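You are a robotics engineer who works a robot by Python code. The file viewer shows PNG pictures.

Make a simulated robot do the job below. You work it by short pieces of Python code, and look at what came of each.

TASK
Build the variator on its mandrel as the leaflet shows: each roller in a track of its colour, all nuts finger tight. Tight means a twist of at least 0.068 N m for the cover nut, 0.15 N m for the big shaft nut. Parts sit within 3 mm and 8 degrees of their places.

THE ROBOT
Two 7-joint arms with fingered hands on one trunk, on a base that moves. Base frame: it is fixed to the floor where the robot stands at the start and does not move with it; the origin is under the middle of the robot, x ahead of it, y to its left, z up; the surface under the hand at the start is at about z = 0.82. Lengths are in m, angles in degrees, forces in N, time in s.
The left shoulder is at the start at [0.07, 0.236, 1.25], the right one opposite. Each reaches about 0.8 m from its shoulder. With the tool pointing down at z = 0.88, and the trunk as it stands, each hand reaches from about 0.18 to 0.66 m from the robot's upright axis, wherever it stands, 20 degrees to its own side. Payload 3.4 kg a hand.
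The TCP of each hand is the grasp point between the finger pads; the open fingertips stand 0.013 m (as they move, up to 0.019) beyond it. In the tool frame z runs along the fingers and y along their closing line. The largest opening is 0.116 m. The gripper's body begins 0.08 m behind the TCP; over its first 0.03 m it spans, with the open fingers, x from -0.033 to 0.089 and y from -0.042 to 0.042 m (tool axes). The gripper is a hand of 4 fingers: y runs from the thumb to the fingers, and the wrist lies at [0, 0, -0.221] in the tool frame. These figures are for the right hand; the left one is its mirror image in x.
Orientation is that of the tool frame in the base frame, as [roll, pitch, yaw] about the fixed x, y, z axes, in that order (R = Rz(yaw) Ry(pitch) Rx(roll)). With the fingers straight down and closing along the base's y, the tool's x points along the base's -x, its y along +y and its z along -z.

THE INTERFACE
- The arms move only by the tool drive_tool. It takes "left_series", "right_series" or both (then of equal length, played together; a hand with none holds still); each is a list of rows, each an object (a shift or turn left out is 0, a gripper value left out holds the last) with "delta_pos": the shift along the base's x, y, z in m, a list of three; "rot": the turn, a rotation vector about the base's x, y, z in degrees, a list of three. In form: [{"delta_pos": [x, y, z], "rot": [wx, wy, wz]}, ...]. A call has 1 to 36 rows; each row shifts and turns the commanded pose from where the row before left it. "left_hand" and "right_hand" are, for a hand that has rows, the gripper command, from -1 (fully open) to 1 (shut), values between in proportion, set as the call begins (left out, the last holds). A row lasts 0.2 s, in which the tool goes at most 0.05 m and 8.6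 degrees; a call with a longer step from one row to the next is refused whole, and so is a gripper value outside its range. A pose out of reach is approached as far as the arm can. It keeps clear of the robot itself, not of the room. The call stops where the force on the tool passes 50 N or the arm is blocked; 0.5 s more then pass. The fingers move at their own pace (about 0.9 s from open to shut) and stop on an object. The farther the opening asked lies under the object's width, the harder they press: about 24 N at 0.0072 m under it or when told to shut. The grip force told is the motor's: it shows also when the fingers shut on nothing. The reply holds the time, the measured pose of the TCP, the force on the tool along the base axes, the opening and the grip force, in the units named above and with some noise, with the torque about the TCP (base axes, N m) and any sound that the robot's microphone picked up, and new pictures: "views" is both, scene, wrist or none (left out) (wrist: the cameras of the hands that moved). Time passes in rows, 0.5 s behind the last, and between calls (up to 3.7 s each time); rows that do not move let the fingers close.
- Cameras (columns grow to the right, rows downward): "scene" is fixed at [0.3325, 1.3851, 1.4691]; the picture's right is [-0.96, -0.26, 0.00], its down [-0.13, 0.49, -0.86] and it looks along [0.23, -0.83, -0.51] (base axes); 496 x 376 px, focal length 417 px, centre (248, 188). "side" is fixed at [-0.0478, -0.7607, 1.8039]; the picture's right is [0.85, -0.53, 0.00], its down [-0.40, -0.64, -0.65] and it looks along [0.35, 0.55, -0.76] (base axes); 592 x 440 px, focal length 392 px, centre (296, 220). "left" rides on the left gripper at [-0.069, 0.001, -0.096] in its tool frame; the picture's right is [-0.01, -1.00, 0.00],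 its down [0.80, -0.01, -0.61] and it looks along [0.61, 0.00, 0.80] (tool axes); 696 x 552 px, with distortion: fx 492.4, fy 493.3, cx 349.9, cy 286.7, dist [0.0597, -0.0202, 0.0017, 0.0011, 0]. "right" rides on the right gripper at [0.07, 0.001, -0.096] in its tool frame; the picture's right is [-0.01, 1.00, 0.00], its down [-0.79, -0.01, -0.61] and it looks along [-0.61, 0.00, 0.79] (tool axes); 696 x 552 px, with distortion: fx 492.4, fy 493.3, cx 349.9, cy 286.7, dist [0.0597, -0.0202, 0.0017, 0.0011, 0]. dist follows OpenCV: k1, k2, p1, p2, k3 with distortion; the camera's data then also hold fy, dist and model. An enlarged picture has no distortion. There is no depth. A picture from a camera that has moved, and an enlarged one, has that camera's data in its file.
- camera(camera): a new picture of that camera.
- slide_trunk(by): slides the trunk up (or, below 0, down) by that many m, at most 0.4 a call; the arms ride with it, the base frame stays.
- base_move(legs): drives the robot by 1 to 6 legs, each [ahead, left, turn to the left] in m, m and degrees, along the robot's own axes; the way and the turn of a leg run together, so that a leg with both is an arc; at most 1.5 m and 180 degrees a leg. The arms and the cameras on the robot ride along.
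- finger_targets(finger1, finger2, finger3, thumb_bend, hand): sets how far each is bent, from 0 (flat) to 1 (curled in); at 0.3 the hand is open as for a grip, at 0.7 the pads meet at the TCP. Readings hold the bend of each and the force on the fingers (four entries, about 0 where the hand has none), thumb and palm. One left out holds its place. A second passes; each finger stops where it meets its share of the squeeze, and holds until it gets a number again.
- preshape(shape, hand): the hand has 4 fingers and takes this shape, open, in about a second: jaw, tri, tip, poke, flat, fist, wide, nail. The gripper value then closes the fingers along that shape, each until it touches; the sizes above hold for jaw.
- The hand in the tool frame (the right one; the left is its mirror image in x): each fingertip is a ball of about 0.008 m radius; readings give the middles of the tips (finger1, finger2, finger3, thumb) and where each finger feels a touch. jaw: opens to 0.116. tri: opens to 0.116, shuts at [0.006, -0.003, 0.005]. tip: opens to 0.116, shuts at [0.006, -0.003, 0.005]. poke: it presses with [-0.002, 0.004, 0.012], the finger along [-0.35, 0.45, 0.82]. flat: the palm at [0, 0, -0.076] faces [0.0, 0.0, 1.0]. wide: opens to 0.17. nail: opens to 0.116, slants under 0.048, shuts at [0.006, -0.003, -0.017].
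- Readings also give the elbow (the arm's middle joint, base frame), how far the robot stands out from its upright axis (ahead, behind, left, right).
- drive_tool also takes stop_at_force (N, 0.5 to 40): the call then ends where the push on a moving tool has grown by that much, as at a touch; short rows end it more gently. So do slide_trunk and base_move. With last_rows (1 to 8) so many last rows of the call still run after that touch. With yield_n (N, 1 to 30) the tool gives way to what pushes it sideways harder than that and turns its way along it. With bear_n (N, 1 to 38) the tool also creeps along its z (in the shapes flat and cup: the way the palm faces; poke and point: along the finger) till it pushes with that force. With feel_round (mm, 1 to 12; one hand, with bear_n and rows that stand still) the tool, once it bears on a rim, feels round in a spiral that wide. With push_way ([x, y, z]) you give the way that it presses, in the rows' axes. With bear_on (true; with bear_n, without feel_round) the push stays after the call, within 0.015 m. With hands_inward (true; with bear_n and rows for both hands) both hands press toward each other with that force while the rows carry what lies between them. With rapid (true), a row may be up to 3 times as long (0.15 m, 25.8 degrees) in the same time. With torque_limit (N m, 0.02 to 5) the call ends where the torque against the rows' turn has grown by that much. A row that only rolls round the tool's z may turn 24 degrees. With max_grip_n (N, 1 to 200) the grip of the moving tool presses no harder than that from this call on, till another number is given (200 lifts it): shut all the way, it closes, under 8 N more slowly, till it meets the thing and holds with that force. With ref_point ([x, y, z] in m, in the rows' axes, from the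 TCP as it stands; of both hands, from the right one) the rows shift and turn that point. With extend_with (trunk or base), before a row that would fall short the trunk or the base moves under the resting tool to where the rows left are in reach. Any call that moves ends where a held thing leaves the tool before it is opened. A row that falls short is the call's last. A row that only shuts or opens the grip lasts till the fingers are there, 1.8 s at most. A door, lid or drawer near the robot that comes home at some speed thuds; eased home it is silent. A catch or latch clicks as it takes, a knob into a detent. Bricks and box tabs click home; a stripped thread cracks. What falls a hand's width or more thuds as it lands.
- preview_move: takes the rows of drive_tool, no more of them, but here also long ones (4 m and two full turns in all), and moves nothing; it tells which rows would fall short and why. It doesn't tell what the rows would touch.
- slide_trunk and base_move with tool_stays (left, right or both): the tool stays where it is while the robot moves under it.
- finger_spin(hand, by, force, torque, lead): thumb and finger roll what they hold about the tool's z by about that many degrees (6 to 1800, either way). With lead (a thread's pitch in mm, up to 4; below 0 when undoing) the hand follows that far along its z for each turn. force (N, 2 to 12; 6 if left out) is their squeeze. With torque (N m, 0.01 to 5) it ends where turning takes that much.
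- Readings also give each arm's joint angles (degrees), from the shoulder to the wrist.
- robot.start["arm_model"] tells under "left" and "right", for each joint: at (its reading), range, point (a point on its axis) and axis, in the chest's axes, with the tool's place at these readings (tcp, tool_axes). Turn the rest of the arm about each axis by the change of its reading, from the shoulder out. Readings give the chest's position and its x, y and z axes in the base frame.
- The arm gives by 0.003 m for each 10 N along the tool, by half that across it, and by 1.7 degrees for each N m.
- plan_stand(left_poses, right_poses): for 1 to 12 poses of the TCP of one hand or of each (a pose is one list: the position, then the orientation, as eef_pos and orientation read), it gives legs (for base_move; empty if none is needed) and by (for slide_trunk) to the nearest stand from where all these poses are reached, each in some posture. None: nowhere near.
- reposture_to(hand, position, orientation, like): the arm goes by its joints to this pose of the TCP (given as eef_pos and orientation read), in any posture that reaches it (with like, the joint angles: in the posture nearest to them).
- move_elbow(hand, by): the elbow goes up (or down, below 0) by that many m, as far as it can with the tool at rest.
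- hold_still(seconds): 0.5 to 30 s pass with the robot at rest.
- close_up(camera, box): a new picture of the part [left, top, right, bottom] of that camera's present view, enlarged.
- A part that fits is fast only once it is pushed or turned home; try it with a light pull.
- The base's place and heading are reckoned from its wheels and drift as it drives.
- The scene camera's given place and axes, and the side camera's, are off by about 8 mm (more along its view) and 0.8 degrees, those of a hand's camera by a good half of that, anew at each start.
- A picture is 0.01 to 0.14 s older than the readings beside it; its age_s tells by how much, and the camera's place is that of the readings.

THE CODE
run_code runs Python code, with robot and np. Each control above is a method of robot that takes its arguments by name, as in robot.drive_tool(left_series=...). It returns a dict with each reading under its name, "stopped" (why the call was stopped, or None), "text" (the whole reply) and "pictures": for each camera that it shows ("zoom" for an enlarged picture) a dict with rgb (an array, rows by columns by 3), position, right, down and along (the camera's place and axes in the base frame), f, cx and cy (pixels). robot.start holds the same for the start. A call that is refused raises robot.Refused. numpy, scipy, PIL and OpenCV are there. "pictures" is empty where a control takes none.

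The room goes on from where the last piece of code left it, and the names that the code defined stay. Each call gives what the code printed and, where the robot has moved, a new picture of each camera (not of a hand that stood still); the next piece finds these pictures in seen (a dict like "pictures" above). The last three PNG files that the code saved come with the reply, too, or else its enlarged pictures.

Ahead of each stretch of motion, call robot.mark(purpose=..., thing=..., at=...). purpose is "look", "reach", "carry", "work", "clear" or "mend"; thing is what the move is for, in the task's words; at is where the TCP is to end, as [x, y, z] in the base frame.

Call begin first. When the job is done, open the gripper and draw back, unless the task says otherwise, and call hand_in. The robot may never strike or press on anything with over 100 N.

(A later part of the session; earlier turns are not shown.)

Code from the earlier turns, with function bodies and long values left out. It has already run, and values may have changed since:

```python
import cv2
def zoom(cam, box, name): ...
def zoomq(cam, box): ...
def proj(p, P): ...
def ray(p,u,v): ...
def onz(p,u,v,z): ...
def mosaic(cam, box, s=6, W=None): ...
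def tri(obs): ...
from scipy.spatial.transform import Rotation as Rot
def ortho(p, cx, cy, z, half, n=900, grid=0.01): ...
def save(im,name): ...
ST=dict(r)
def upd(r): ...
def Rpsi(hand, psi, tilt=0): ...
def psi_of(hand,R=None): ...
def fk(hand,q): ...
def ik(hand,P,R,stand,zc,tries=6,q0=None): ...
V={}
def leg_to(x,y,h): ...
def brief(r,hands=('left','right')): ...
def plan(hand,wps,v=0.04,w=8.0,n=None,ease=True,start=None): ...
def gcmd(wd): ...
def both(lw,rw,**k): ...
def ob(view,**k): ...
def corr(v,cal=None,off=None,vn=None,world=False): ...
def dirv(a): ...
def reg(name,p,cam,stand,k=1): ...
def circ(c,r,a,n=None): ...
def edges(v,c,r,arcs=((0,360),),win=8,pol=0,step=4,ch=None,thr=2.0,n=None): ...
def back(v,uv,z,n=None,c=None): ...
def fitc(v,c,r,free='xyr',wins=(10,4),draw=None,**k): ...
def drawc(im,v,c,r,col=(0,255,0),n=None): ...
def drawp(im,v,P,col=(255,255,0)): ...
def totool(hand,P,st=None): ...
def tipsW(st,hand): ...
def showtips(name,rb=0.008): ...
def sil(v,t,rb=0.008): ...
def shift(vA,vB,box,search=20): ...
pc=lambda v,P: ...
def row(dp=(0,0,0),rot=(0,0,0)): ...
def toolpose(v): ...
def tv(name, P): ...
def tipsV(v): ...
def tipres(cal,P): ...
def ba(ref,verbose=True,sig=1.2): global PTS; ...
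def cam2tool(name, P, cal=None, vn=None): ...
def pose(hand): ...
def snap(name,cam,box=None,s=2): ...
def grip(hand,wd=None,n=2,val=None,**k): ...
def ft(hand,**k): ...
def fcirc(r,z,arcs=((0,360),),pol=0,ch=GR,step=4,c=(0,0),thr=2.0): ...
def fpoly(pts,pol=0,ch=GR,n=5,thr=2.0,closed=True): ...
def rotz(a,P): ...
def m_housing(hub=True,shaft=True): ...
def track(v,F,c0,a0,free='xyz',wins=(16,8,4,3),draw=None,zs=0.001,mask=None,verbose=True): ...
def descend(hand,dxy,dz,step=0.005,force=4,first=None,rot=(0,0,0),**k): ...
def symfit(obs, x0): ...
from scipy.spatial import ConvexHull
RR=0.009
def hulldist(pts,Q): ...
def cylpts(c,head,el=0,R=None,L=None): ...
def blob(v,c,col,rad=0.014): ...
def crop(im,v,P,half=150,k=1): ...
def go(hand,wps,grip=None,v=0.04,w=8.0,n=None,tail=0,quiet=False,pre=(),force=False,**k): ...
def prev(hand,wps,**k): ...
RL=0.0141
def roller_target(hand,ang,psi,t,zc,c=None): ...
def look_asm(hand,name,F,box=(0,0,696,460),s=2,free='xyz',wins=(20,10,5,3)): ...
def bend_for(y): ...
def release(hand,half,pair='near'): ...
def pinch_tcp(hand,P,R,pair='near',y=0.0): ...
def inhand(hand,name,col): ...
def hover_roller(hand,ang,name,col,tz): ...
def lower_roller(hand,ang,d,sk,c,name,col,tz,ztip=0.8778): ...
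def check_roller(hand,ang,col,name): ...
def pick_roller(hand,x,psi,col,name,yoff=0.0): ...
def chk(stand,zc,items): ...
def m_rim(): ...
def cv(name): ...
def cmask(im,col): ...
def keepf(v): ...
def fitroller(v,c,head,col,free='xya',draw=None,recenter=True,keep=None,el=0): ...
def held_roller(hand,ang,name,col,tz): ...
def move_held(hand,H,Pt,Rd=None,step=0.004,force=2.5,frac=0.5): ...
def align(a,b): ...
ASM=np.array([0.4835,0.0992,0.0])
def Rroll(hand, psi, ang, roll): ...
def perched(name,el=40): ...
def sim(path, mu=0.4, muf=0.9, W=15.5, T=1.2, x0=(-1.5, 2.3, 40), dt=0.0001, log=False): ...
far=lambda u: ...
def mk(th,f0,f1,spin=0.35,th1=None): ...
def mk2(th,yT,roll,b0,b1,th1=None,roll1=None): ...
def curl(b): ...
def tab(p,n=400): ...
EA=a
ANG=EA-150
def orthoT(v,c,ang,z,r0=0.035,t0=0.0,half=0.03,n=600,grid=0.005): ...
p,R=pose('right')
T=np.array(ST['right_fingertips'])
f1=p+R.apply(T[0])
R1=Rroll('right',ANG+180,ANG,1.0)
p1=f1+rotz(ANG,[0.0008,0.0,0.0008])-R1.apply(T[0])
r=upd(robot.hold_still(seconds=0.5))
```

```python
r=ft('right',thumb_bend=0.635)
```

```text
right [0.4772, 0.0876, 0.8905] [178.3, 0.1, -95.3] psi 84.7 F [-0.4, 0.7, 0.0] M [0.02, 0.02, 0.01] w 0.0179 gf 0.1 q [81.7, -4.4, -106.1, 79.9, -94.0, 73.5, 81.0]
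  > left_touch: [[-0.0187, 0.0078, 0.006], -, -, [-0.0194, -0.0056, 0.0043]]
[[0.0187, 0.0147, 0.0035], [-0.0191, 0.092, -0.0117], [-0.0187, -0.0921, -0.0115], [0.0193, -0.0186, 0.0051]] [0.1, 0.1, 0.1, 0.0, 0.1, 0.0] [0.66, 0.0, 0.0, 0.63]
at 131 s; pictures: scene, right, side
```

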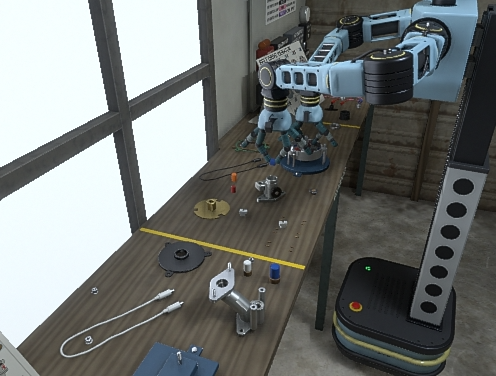

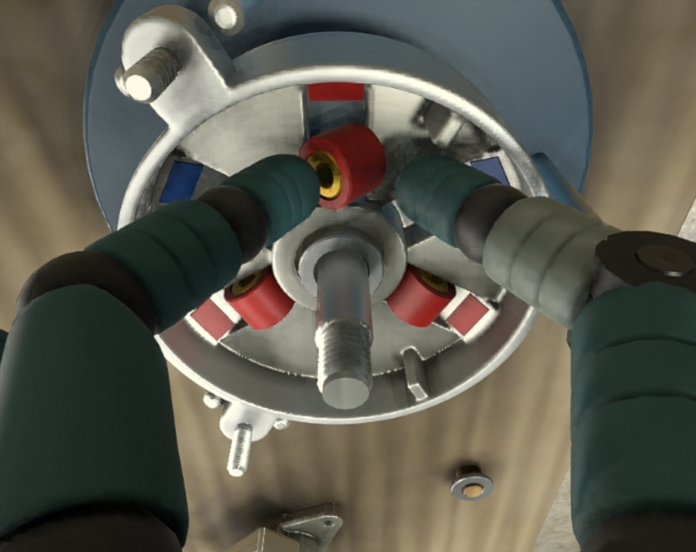

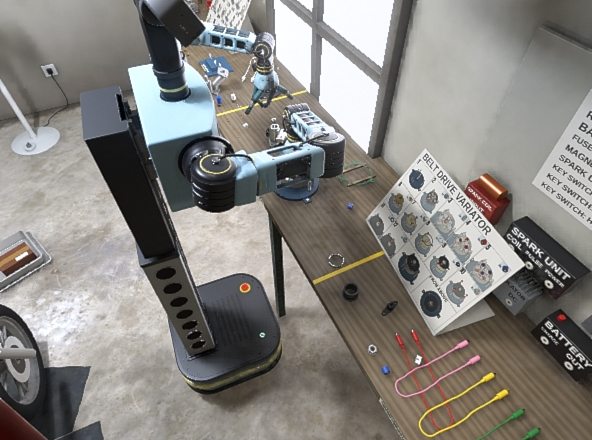

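```python
c,x=perched('r28',el=45)
p,R=pose('right'); T=np.array(ST['right_fingertips']); th=rotz(-ANG,tipsV(V['r28z'])[3]-c); rc=rotz(-ANG,x[:3]-c)
tgt=np.array([rc[0],rc[1]+0.0146,rc[2]+0.0088]); d=rotz(ANG,tgt-th); print(th,tgt,d)
R1=Rroll('right',ANG+180,ANG,0.5)
H=dict(P=p+R.apply(T[3]),p=p,R=R)
move_held('right',H,H['P']+d,R1*R.inv(),step=0.003,force=2.5)
c,x=perched('r29',el=45)
```

```text
track [ 0.4839  0.0988 -0.0002 54.3721] inl 64/80 med 0.60
roller [ 0.4799  0.071   0.8705 -5.6312 48.0961  0.009   0.0141] med 0.34
centre [ 0.0281 -0.0013  0.8707] tips [[0.0287, -0.0214, 0.8877], [0.0292, 0.0119, 0.8851]]
[0.0292 0.0119 0.8851] [0.0281 0.0133 0.8795] [ 0.0016  0.001  -0.0057]
right [0.4807, 0.0879, 0.8847] [179.7, 0.0, -95.5] psi 84.5 F [-0.4, 1.3, -0.6] M [0.0, -0.02, -0.01] w 0.0179 gf 0.0 q [81.4, -5.1, -107.0, 79.4, -95.6, 72.5, 81.9]
  > left_touch: [[-0.0196, 0.008, 0.0065], -, -, [-0.0185, -0.0059, 0.0052]]
  > right joints allow a turn about the tool's z of: [90.0, -250.0]
[0.1, 0.0, 0.0, 0.1, 0.0, 0.0]
track [ 0.485   0.0985  0.0001 54.3721] inl 56/72 med 0.65
roller [ 0.4808  0.0705  0.871  -7.5717 49.3957  0.009   0.0141] med 0.35
centre [ 0.0283 -0.0014  0.8709] tips [[0.0273, -0.0187, 0.8808], [0.0279, 0.0146, 0.879]]
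at 131 s; pictures: scene, right, side, a.png
```

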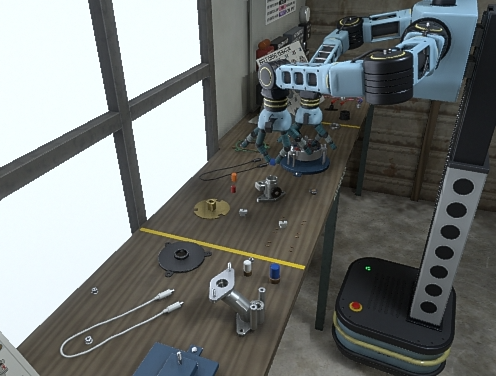

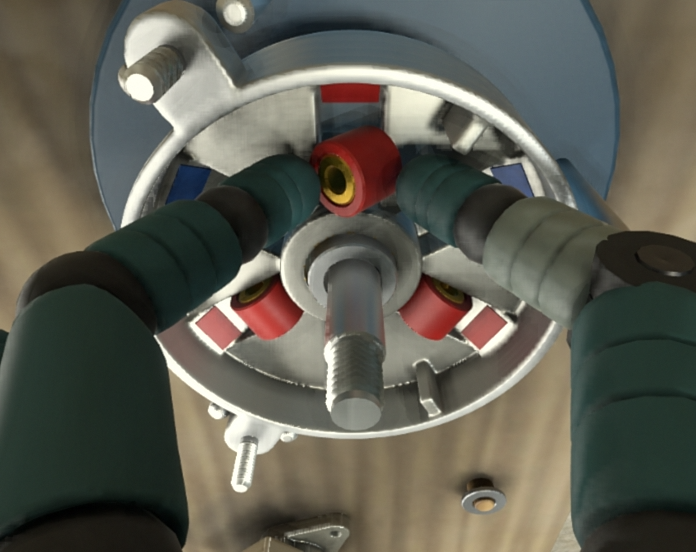

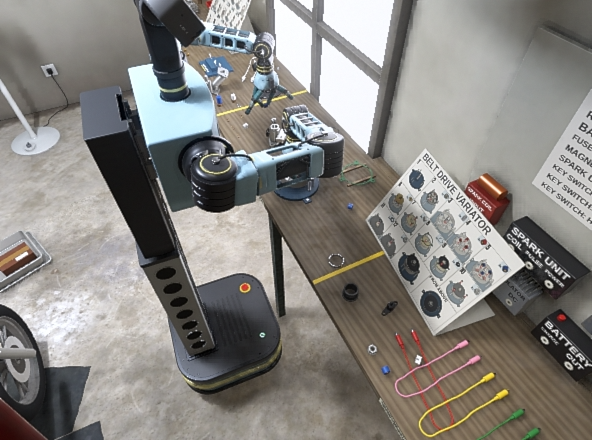

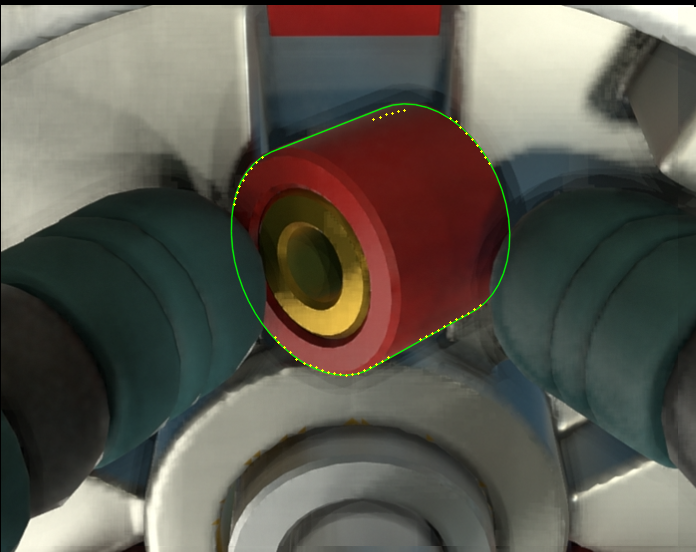

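```python
upd(robot.drive_tool(right_series=[row(rotz(ANG,[0.0004,-0.0012,0.0011]))]))
ft('right',finger1=0.79,thumb_bend=0.662)
c,x=perched('r30',el=35)
```

```text
right [0.4764, 0.0884, 0.887] [179.7, 0.0, -95.6] psi 84.4 F [-3.4, 0.5, 5.4] M [-0.12, 0.01, -0.04] w 0.0002 gf 6.4 q [81.7, -4.9, -106.9, 80.2, -95.5, 72.8, 82.4]
  > left_touch: [[-0.0189, 0.0083, 0.0061], -, -, [-0.0191, -0.0064, 0.0056]]
  > right_touch: [[0.0187, -0.0029, 0.0058], -, -, [0.0175, -0.0086, 0.0086]]
[[0.0189, -0.0008, -0.0029], [-0.0191, 0.092, -0.0117], [-0.0187, -0.0921, -0.0115], [0.0191, -0.0127, 0.0048]] [8.8, 0.0, 0.0, 0.0, 4.2, 0.0] [0.76, 0.0, 0.0, 0.66]
track [ 0.4838  0.0986 -0.0001 54.3721] inl 64/84 med 0.72
roller [ 0.4796  0.071   0.8705 -3.9044 38.6882  0.009   0.0141] med 0.37
centre [ 0.0278 -0.0015  0.8706] tips [[0.0281, -0.0062, 0.8903], [0.0283, 0.0057, 0.8825]]
at 133 s; pictures: scene, right, side, a.png
```

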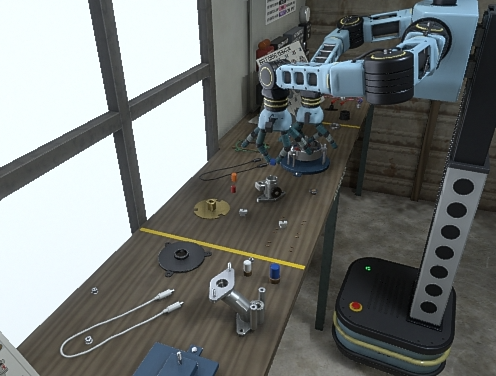

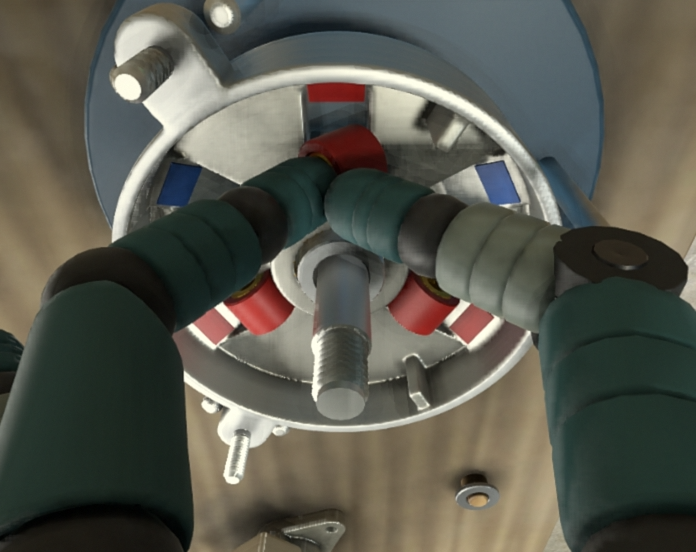

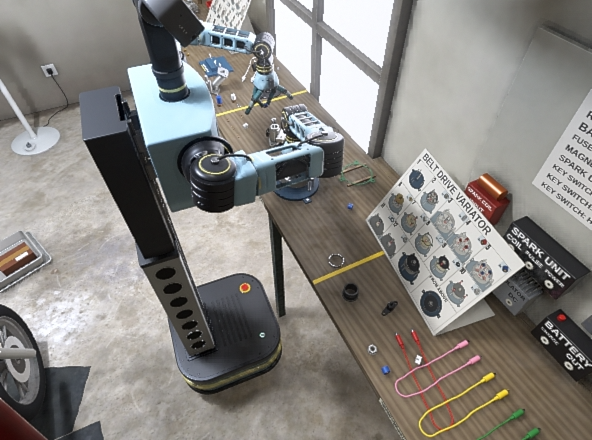

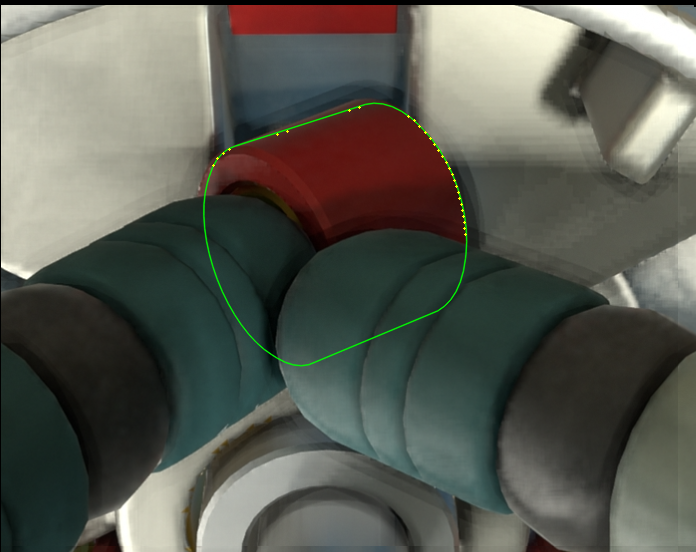

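```python
def rolledges(v,x):
    c,h,e=x[:3],x[3],x[4]
    u=dirv(h)*np.cos(np.radians(e))+np.array([0,0,np.sin(np.radians(e))]); a=dirv(h+90); n=np.cross(u,a)
    ph=np.linspace(0,2*np.pi,90); C=np.outer(np.cos(ph),a)+np.outer(np.sin(ph),n)
    return [proj(v,c+u*0.00705+C*0.0085),proj(v,c+u*0.00705+C*0.0062),proj(v,cylpts(c,h,e,RR,RL))]
def showroll(name,xs):
    v=cv(name); ims=[]
    for x in xs:
        im=v['rgb'].copy(); E=rolledges(v,x)
        for P in E[:2]: cv2.polylines(im,[np.round(P*16).astype(np.int32)],True,(0,255,255),1,cv2.LINE_AA,4)
        P=E[2]; cv2.polylines(im,[np.round(P[ConvexHull(P).vertices]*16).astype(np.int32)],True,(0,255,0),1,cv2.LINE_AA,4); ims.append(im)
    return ims
snap('r30zz','right',[280,110,406,210],s=6); 
c,a=track(cv('r30'),m_housing(hub=False,shaft=False),ASM,EA,free='xyz',wins=(20,10,5,3))
xs=[]
v=cv('r30zz')
for e in (36,40,44,48):
    x=fitroller(v,c+rotz(ANG,[0.028,-0.0015,0.8707]),ANG+90,'red',free='xyz',recenter=False,keep=keepf(v),el=e); xs.append(x); print(e,rotz(-ANG,x[:3]-c))
ims=showroll('r30zz',xs); print(ims[0].shape)
save(np.vstack([np.hstack(ims[:2]),np.hstack(ims[2:])]),'a.png')
```

```text
track [ 0.4838  0.0986 -0.0001 54.3721] inl 64/84 med 0.72
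roller [ 0.4795  0.0707  0.8713 -5.6279 36.      0.009   0.0141] med 0.48
36 [ 0.0281 -0.0015  0.8714]
roller [ 0.4796  0.0719  0.8684 -5.6279 40.      0.009   0.0141] med 0.44
40 [ 0.027  -0.0015  0.8684]
roller [ 0.4796  0.0727  0.8662 -5.6279 44.      0.009   0.0141] med 0.90
44 [ 0.0261 -0.0016  0.8662]
roller [ 0.4797  0.0721  0.8677 -5.6279 48.      0.009   0.0141] med 1.12
48 [ 0.0268 -0.0014  0.8678]
(600, 756, 3)
at 133 s; pictures: a.png
```

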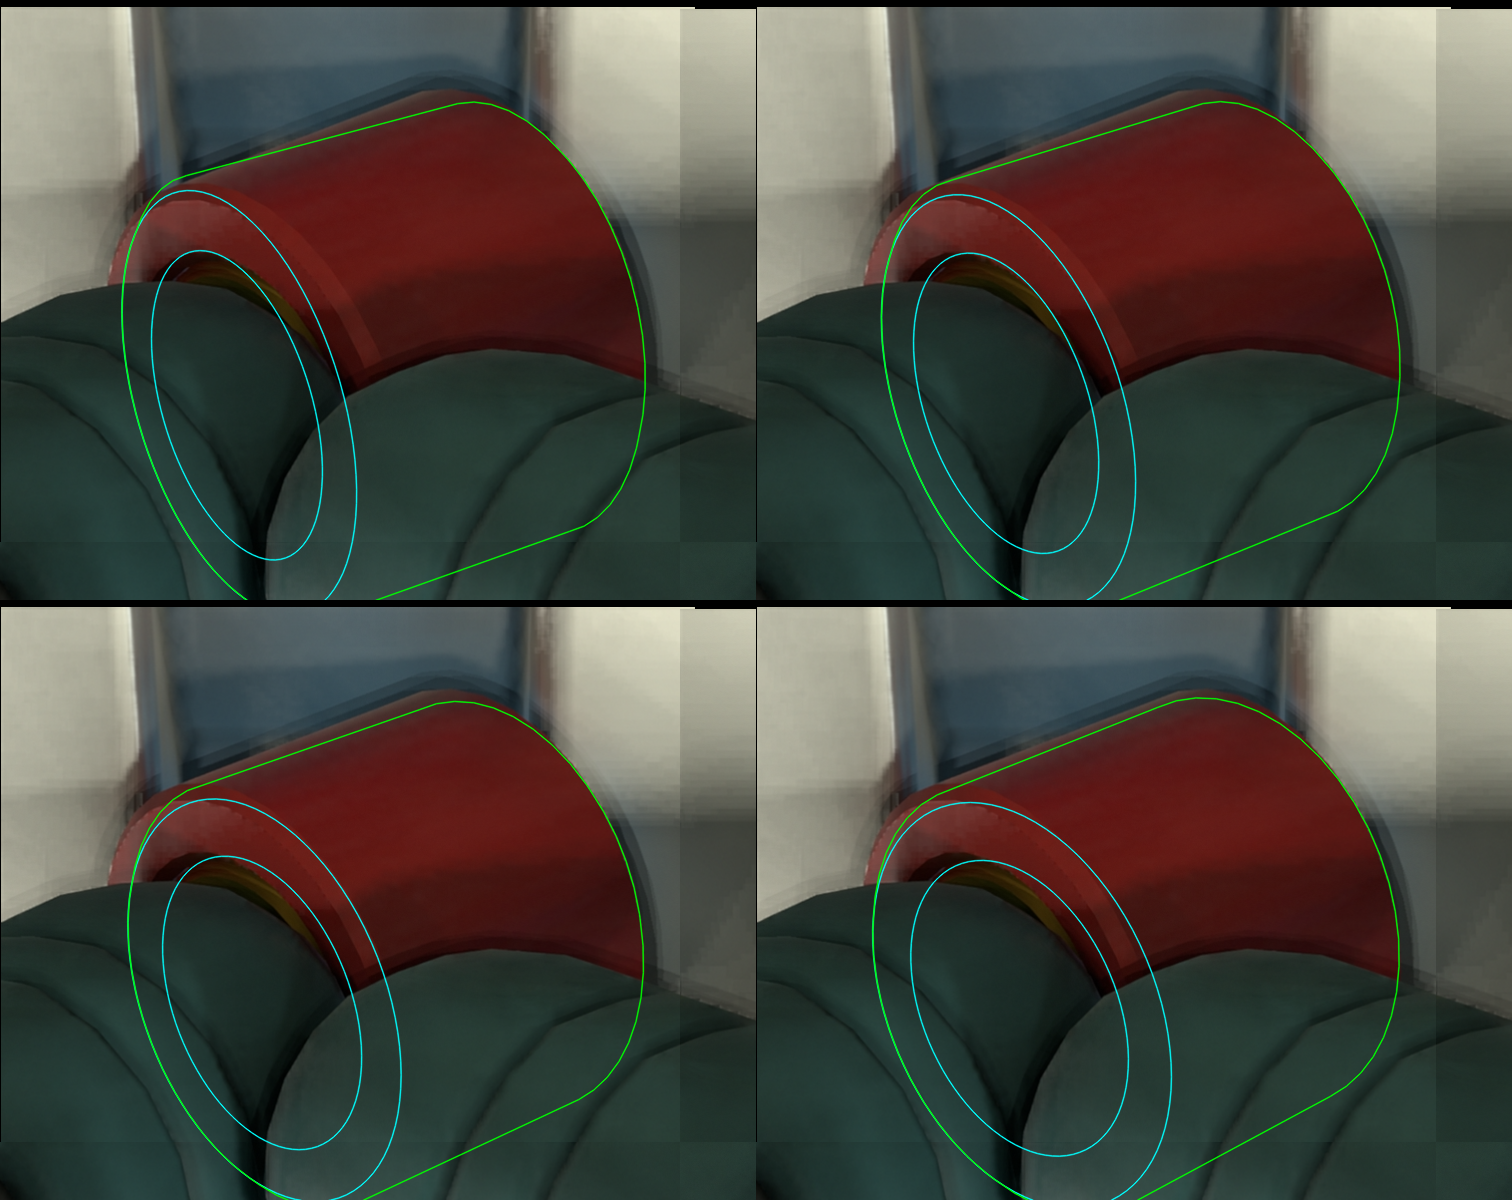

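```python
upd(robot.drive_tool(right_series=[row(rotz(ANG,[0,-0.001,0.003])),row([0,0,0.003])]))
ft('right',finger1=0.645,thumb_bend=0.618)
c,x=perched('r31',el=47)
```

```text
right [0.4773, 0.0876, 0.8914] [179.7, 0.1, -95.5] psi 84.5 F [1.2, -0.2, -0.6] M [0.03, -0.01, 0.03] w 0.0225 gf 0.0 q [82.0, -4.7, -106.6, 80.7, -95.4, 73.1, 82.5]
  > left_touch: [[-0.0188, 0.0072, 0.0059], -, -, [-0.0192, -0.0061, 0.0053]]
[[0.0191, 0.0158, 0.0052], [-0.0191, 0.092, -0.0117], [-0.0187, -0.0921, -0.0115], [0.0186, -0.0213, 0.0045]] [0.1, 0.0, 0.1, 0.0, 0.0, 0.0] [0.64, 0.0, 0.0, 0.61]
track [ 0.4837  0.0983  0.0006 54.3721] inl 69/80 med 0.51
roller [ 0.4794  0.0705  0.8714 -5.8254 43.2501  0.009   0.0141] med 0.33
centre [ 0.0281 -0.0015  0.8709] tips [[0.0278, -0.0217, 0.8852], [0.0272, 0.0155, 0.8857]]
at 135 s; pictures: scene, right, side, a.png
```

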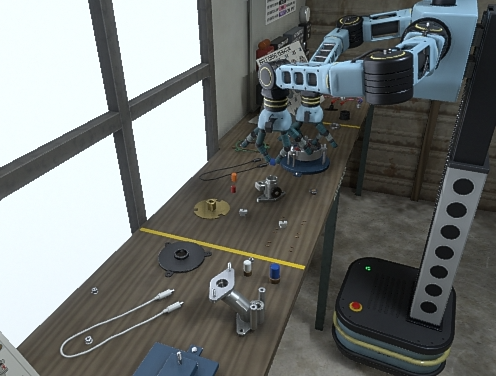

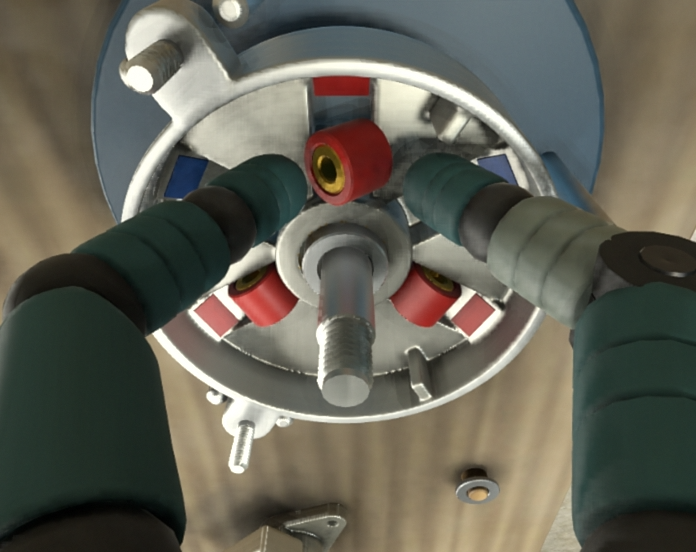

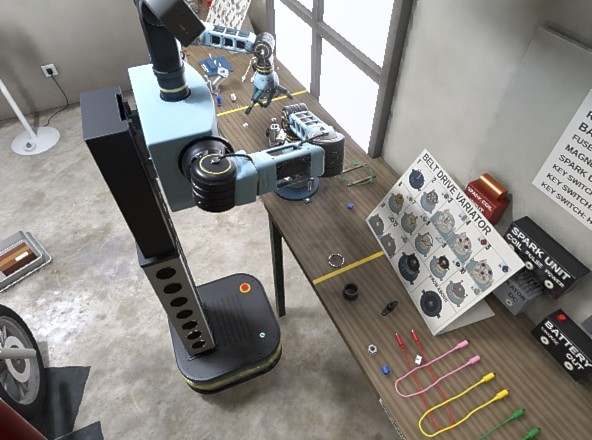

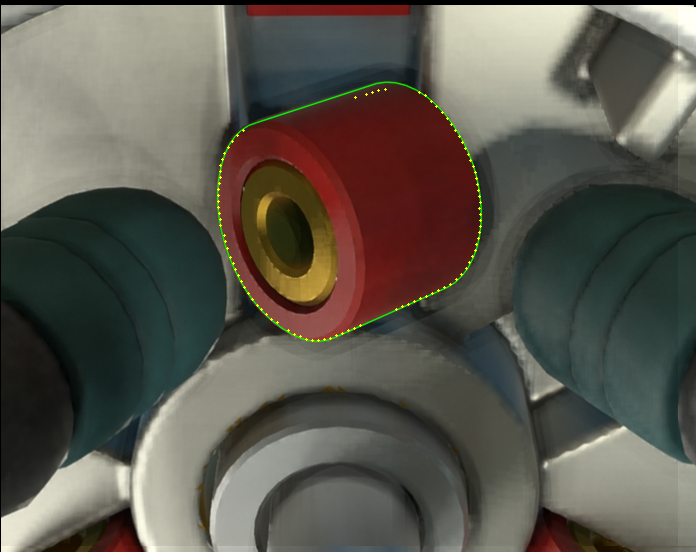

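```python
p,R=pose('right'); T=np.array(ST['right_fingertips']); th=rotz(-ANG,tipsV(V['r31z'])[3]-c)
tgt=np.array([0.0281,0.0127,0.8775]); d=rotz(ANG,tgt-th)
R1=Rroll('right',ANG+180,ANG,1.8)
H=dict(P=p+R.apply(T[3]),p=p,R=R)
move_held('right',H,H['P']+d,R1*R.inv(),step=0.003,force=2.5,frac=0.67)
c,x=perched('r32',el=45)
```

```text
right [0.4758, 0.0883, 0.8843] [178.4, -0.1, -95.5] psi 84.5 F [-0.2, -1.4, 0.9] M [-0.05, -0.04, -0.04] w 0.0225 gf 0.4 q [80.9, -5.0, -106.8, 79.1, -94.7, 72.9, 81.2]
  > left_touch: [[-0.0197, 0.0079, 0.0059], -, -, [-0.019, -0.0062, 0.0056]]
  > right_touch: [-, -, -, [0.0166, -0.0221, 0.0135]]
  > right joints allow a turn about the tool's z of: [90.0, -250.0]
[0.0, 0.1, 0.0, 0.0, 1.3, 0.1]
track [ 0.484   0.0991  0.0008 54.3721] inl 52/65 med 0.66
roller [ 0.4794  0.0712  0.8719 -7.019  41.9628  0.009   0.0141] med 0.40
centre [ 0.0282 -0.0018  0.8711] tips [[0.0291, -0.0256, 0.8783], [0.0282, 0.0132, 0.8778]]
at 137 s; pictures: scene, right, side, a.png
```

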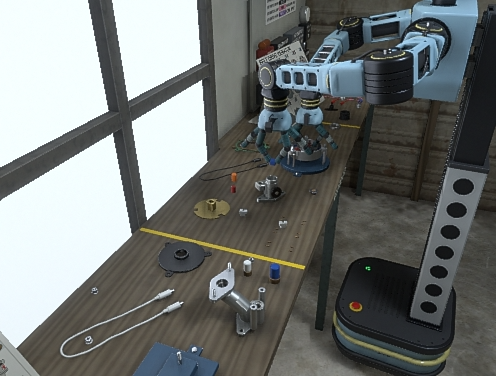

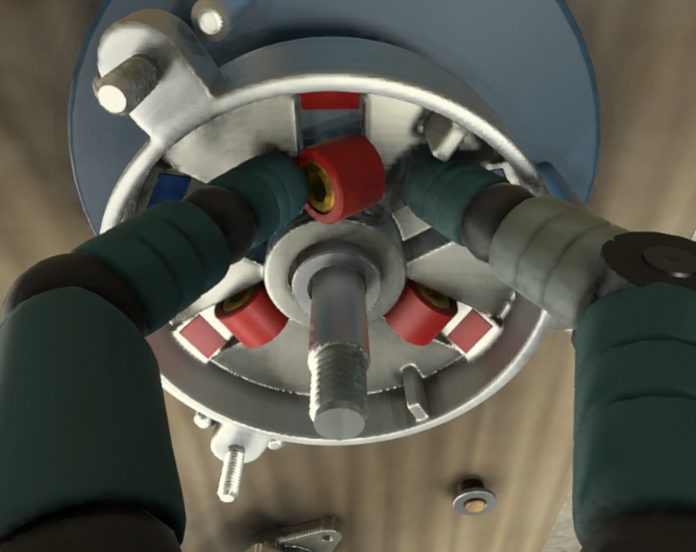

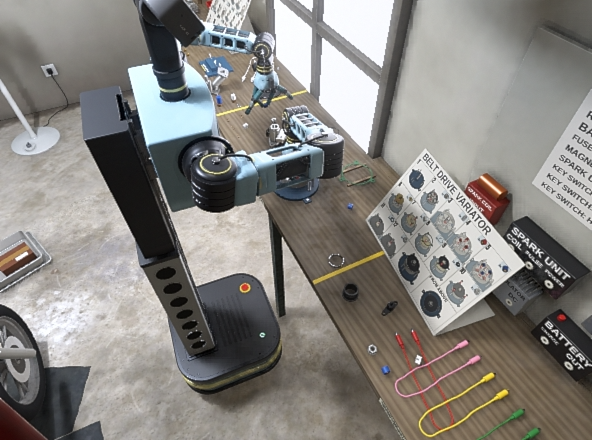

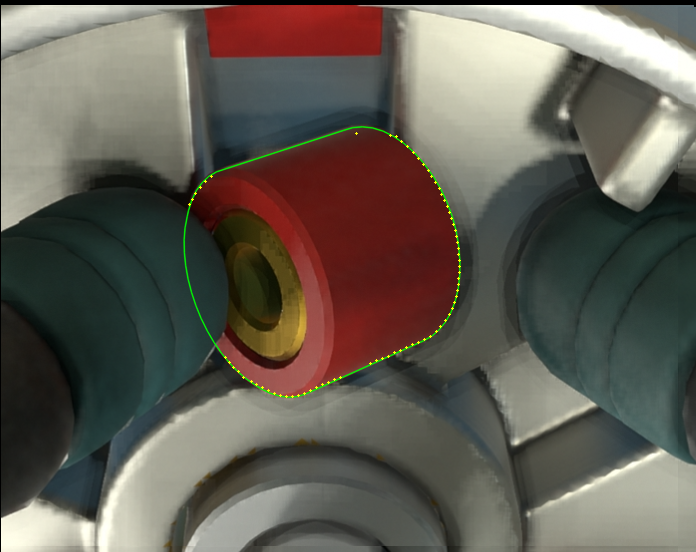

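```python
ft('right',finger1=0.797)
c,x=perched('r33',el=30)
```

```text
right [0.4745, 0.0884, 0.8847] [178.3, -0.1, -95.6] psi 84.4 F [-4.6, 0.3, 4.8] M [-0.11, -0.02, -0.08] w 0.0087 gf 9.1 q [80.9, -5.1, -106.7, 79.0, -94.5, 73.1, 81.3]
  > left_touch: [[-0.0189, 0.0079, 0.0065], -, -, [-0.0193, -0.0054, 0.0052]]
  > right_touch: [[0.0188, -0.002, 0.0048], -, -, [0.0194, -0.0167, 0.0079]]
[[0.0188, 0.0011, -0.0025], [-0.0191, 0.092, -0.0117], [-0.0187, -0.0921, -0.0115], [0.0191, -0.0219, 0.0049]] [12.4, 0.0, 0.0, 0.0, 5.3, 0.1] [0.75, 0.0, 0.0, 0.61]
track [ 0.4844  0.0984  0.0005 54.3721] inl 67/82 med 0.55
roller [ 0.4822  0.0711  0.8731 -9.8412 32.2322  0.009   0.0141] med 0.34
centre [0.0274 0.0004 0.8725] tips [[0.0276, -0.0108, 0.8865], [0.0279, 0.012, 0.8784]]
at 138 s; pictures: scene, right, side, a.png
```

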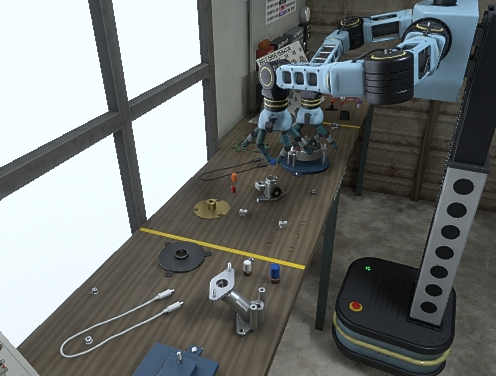

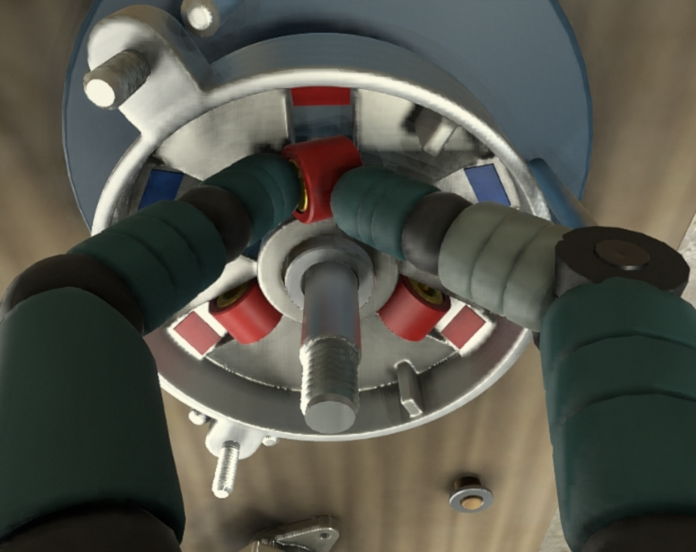

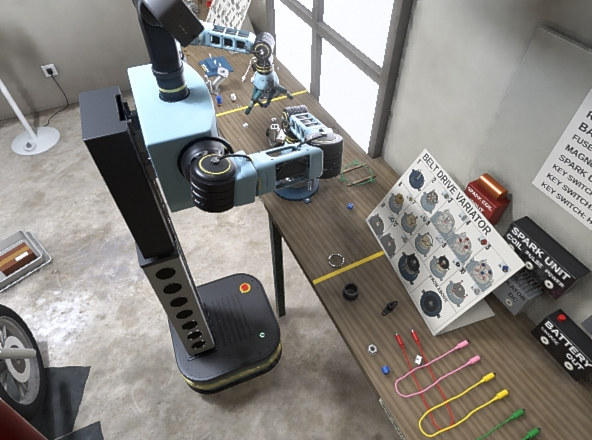

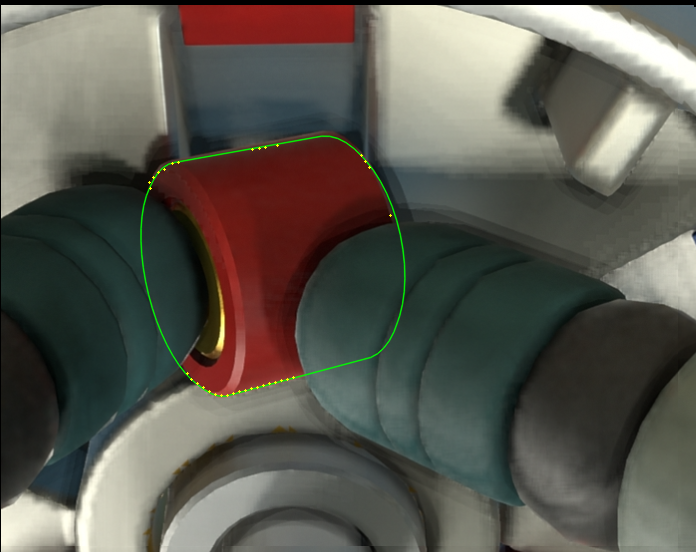

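```python
p,R=pose('right'); T=np.array(ST['right_fingertips'])
H=dict(P=p+R.apply(T[3]),p=p,R=R)
move_held('right',H,H['P']+rotz(ANG,[0.0002,-0.0012,0.0001]),Rot.from_rotvec(-np.radians(9.5)*dirv(ANG)),force=None,frac=1)
c,x=perched('r34',el=12)
```

```text
right [0.4747, 0.0878, 0.8875] [169.1, -0.1, -95.6] psi 84.4 F [1.4, -1.0, 3.1] M [-0.1, -0.07, 0.02] w 0.0088 gf 10.3 q [78.3, -6.7, -103.4, 69.7, -86.5, 78.1, 71.5]
  > left_touch: [[-0.0192, 0.008, 0.006], -, -, [-0.0188, -0.0053, 0.0051]]
  > right_touch: [[0.0175, -0.0032, 0.0049], -, -, [0.0193, -0.0192, 0.0084]]
  > right joints allow a turn about the tool's z of: [100.0, -240.0]
[12.4, 0.0, 0.0, 0.0, 9.9, 0.1]
track [ 0.4839  0.0988  0.0005 54.3721] inl 78/88 med 0.63
roller [ 0.482   0.0704  0.8749 -6.6422 13.2691  0.009   0.0141] med 0.42
centre [0.0285 0.001  0.8743] tips [[0.0297, -0.0079, 0.8897], [0.0278, 0.0126, 0.8777]]
at 139 s; pictures: scene, right, side, a.png
```

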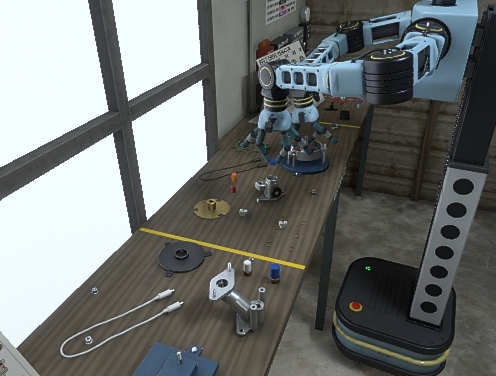

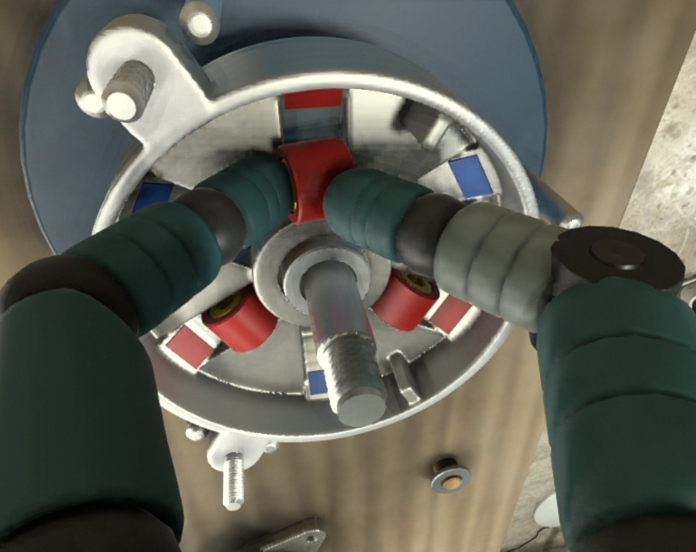

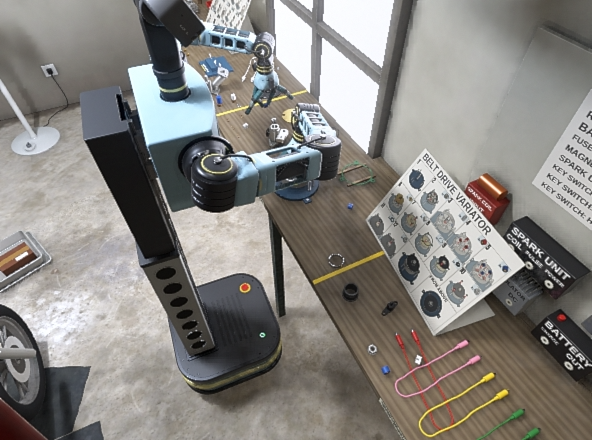

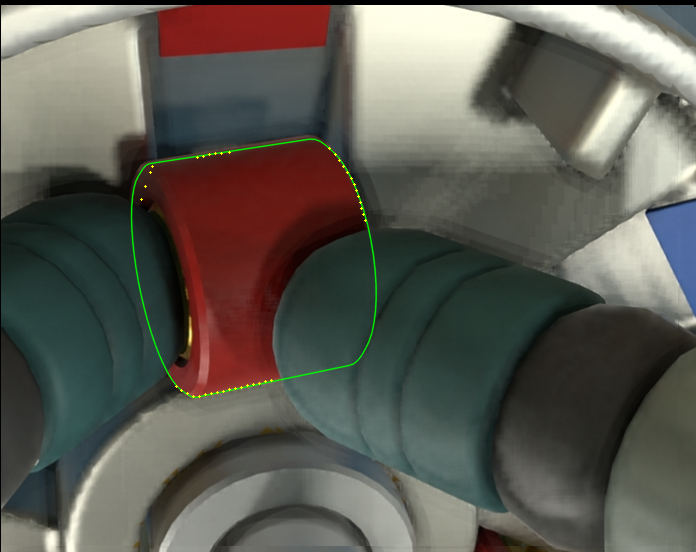

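```python
p,R=pose('right'); T=np.array(ST['right_fingertips'])
H=dict(P=p+R.apply(T[3]),p=p,R=R)
move_held('right',H,H['P']+rotz(ANG,[0.0002,-0.0010,0.0009]),Rot.from_rotvec(-np.radians(3)*dirv(ANG)),force=None,frac=1)
c,x=perched('r35',el=8)
snap('r35zz','right',[256,120,382,236],s=6); v=cv('r35zz')
save(showroll('r35zz',[x])[0],'b.png')
```

```text
right [0.4737, 0.0864, 0.8889] [165.9, 0.1, -95.7] psi 84.3 F [0.2, 0.0, -1.1] M [-0.02, 0.0, 0.02] w 0.0079 gf 10.3 q [77.4, -7.4, -102.5, 66.5, -84.0, 80.0, 68.6]
  > left_touch: [[-0.019, 0.0091, 0.006], -, -, [-0.0186, -0.0057, 0.0051]]
  > right_touch: [[0.0169, -0.0007, 0.0058], -, -, [0.0177, -0.0155, 0.0067]]
  > right joints allow a turn about the tool's z of: [100.0, -240.0]
[11.5, 0.1, 0.1, 0.1, 8.7, 0.1]
track [ 0.4841  0.0988  0.0006 54.3721] inl 41/66 med 0.75
roller [ 0.4788  0.07    0.8747 -6.9433  9.3252  0.009   0.0141] med 0.36
centre [ 0.0291 -0.0024  0.8741] tips [[0.0302, -0.0088, 0.8902], [0.0282, 0.0097, 0.8777]]
at 140 s; pictures: scene, right, side, a.png, b.png
```

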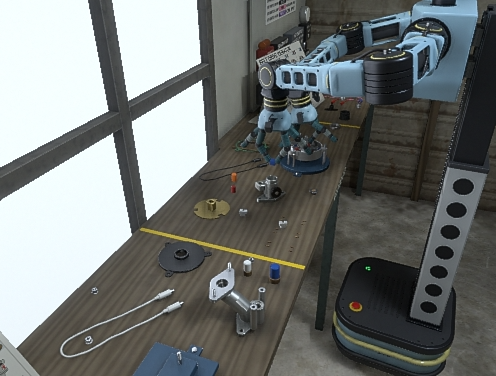

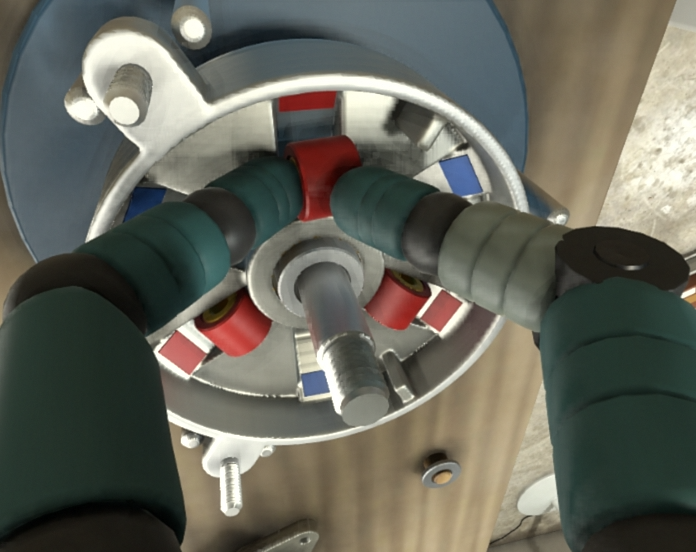

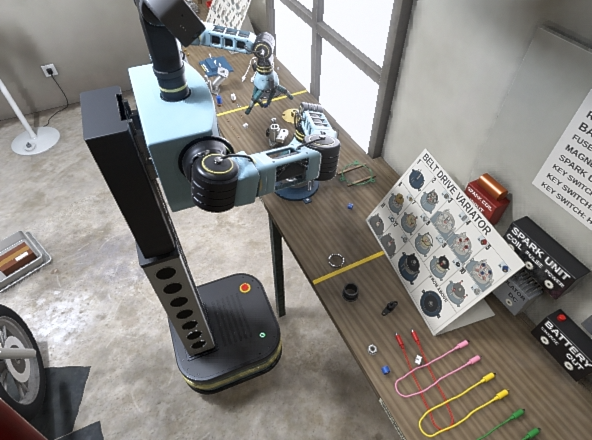

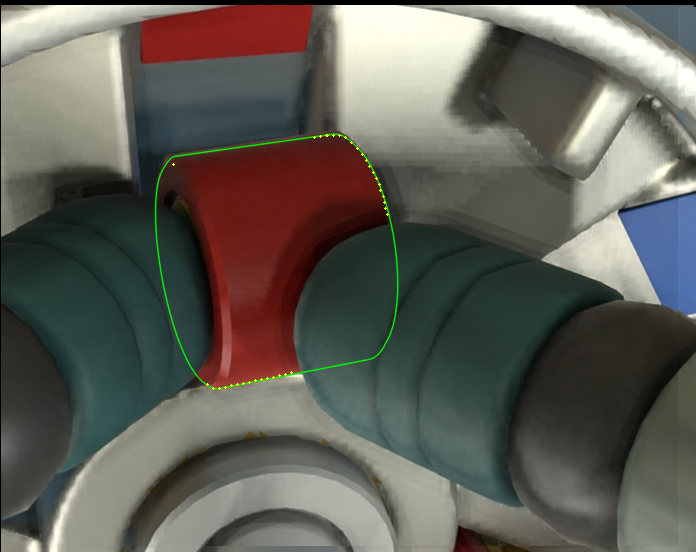

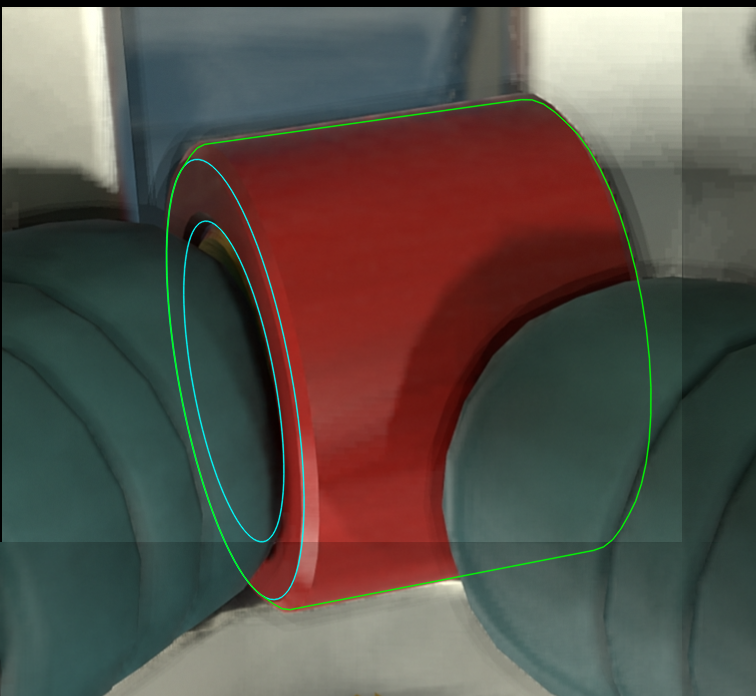

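```python
p,R=pose('right'); T=np.array(ST['right_fingertips'])
H=dict(P=p+R.apply(T[3]),p=p,R=R)
move_held('right',H,H['P']+rotz(ANG,[-0.0003,0.0009,0.0]),Rot.from_rotvec(-np.radians(2)*dirv(ANG)),force=None,frac=1)
c,x=perched('r36',el=5)
```

```text
right [0.4743, 0.088, 0.89] [163.7, -0.4, -95.5] psi 84.5 F [-0.1, -0.5, 0.2] M [0.03, -0.01, -0.03] w 0.0078 gf 10.0 q [76.7, -8.8, -101.9, 62.8, -82.4, 81.8, 66.2]
  > left_touch: [[-0.019, 0.0082, 0.0058], -, -, [-0.0187, -0.0057, 0.0047]]
  > right_touch: [[0.0178, -0.0011, 0.0066], -, -, [0.0178, -0.0156, 0.0063]]
  > right joints allow a turn about the tool's z of: [110.0, -230.0]
[12.1, 0.0, 0.1, 0.1, 8.0, 0.0]
track [ 0.4837  0.0989  0.0011 54.3721] inl 42/49 med 0.34
roller [ 0.4787  0.0711  0.8753 -6.3171  6.1284  0.009   0.0141] med 0.42
centre [ 0.0282 -0.0023  0.8742] tips [[0.0293, -0.0078, 0.8908], [0.0273, 0.0102, 0.8776]]
at 141 s; pictures: scene, side, a.png
```

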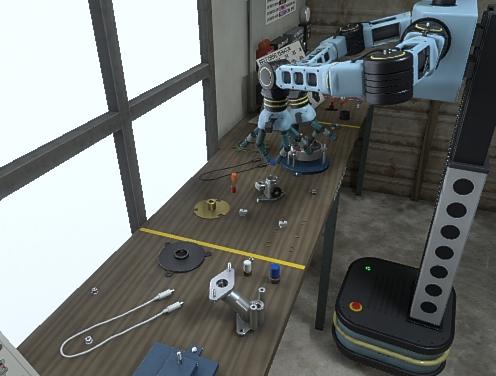

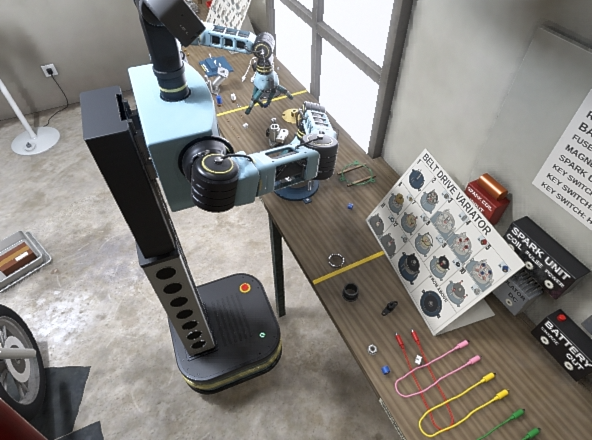

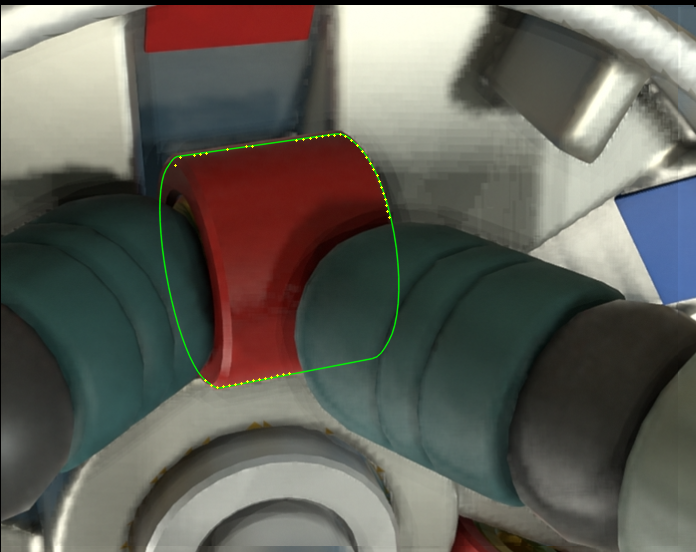

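```python
robot.mark(purpose='clear',thing='red roller',at=[0.474,0.088,0.890])
ft('right',thumb_bend=0.585)
c,x=perched('r37',el=3)
```

```text
right [0.4758, 0.0869, 0.8908] [164.0, -0.4, -95.6] psi 84.4 F [0.4, -0.6, 6.4] M [-0.12, -0.2, 0.02] w 0.0215 gf 3.2 q [77.0, -8.8, -101.8, 62.9, -82.5, 81.9, 66.4]
  > left_touch: [[-0.019, 0.0084, 0.0065], -, -, [-0.0186, -0.0062, 0.0055]]
  > right_touch: [-, -, -, [0.017, -0.0387, 0.0127]]
[[0.0196, -0.0002, -0.0022], [-0.0191, 0.092, -0.0117], [-0.0187, -0.0921, -0.0115], [0.0179, -0.0367, 0.0041]] [0.0, 0.1, 0.0, 0.0, 5.9, 0.0] [0.75, 0.0, 0.0, 0.5]
track [ 0.4837  0.0983  0.0016 54.3721] inl 56/69 med 0.81
roller [ 0.4787  0.0727  0.8604 -5.9186 -0.4337  0.009   0.0141] med 0.30
centre [ 0.026  -0.0025  0.8588] tips [[0.0286, -0.0072, 0.8919], [0.027, 0.0262, 0.8759]]
at 142 s; pictures: scene, right, side, a.png
```

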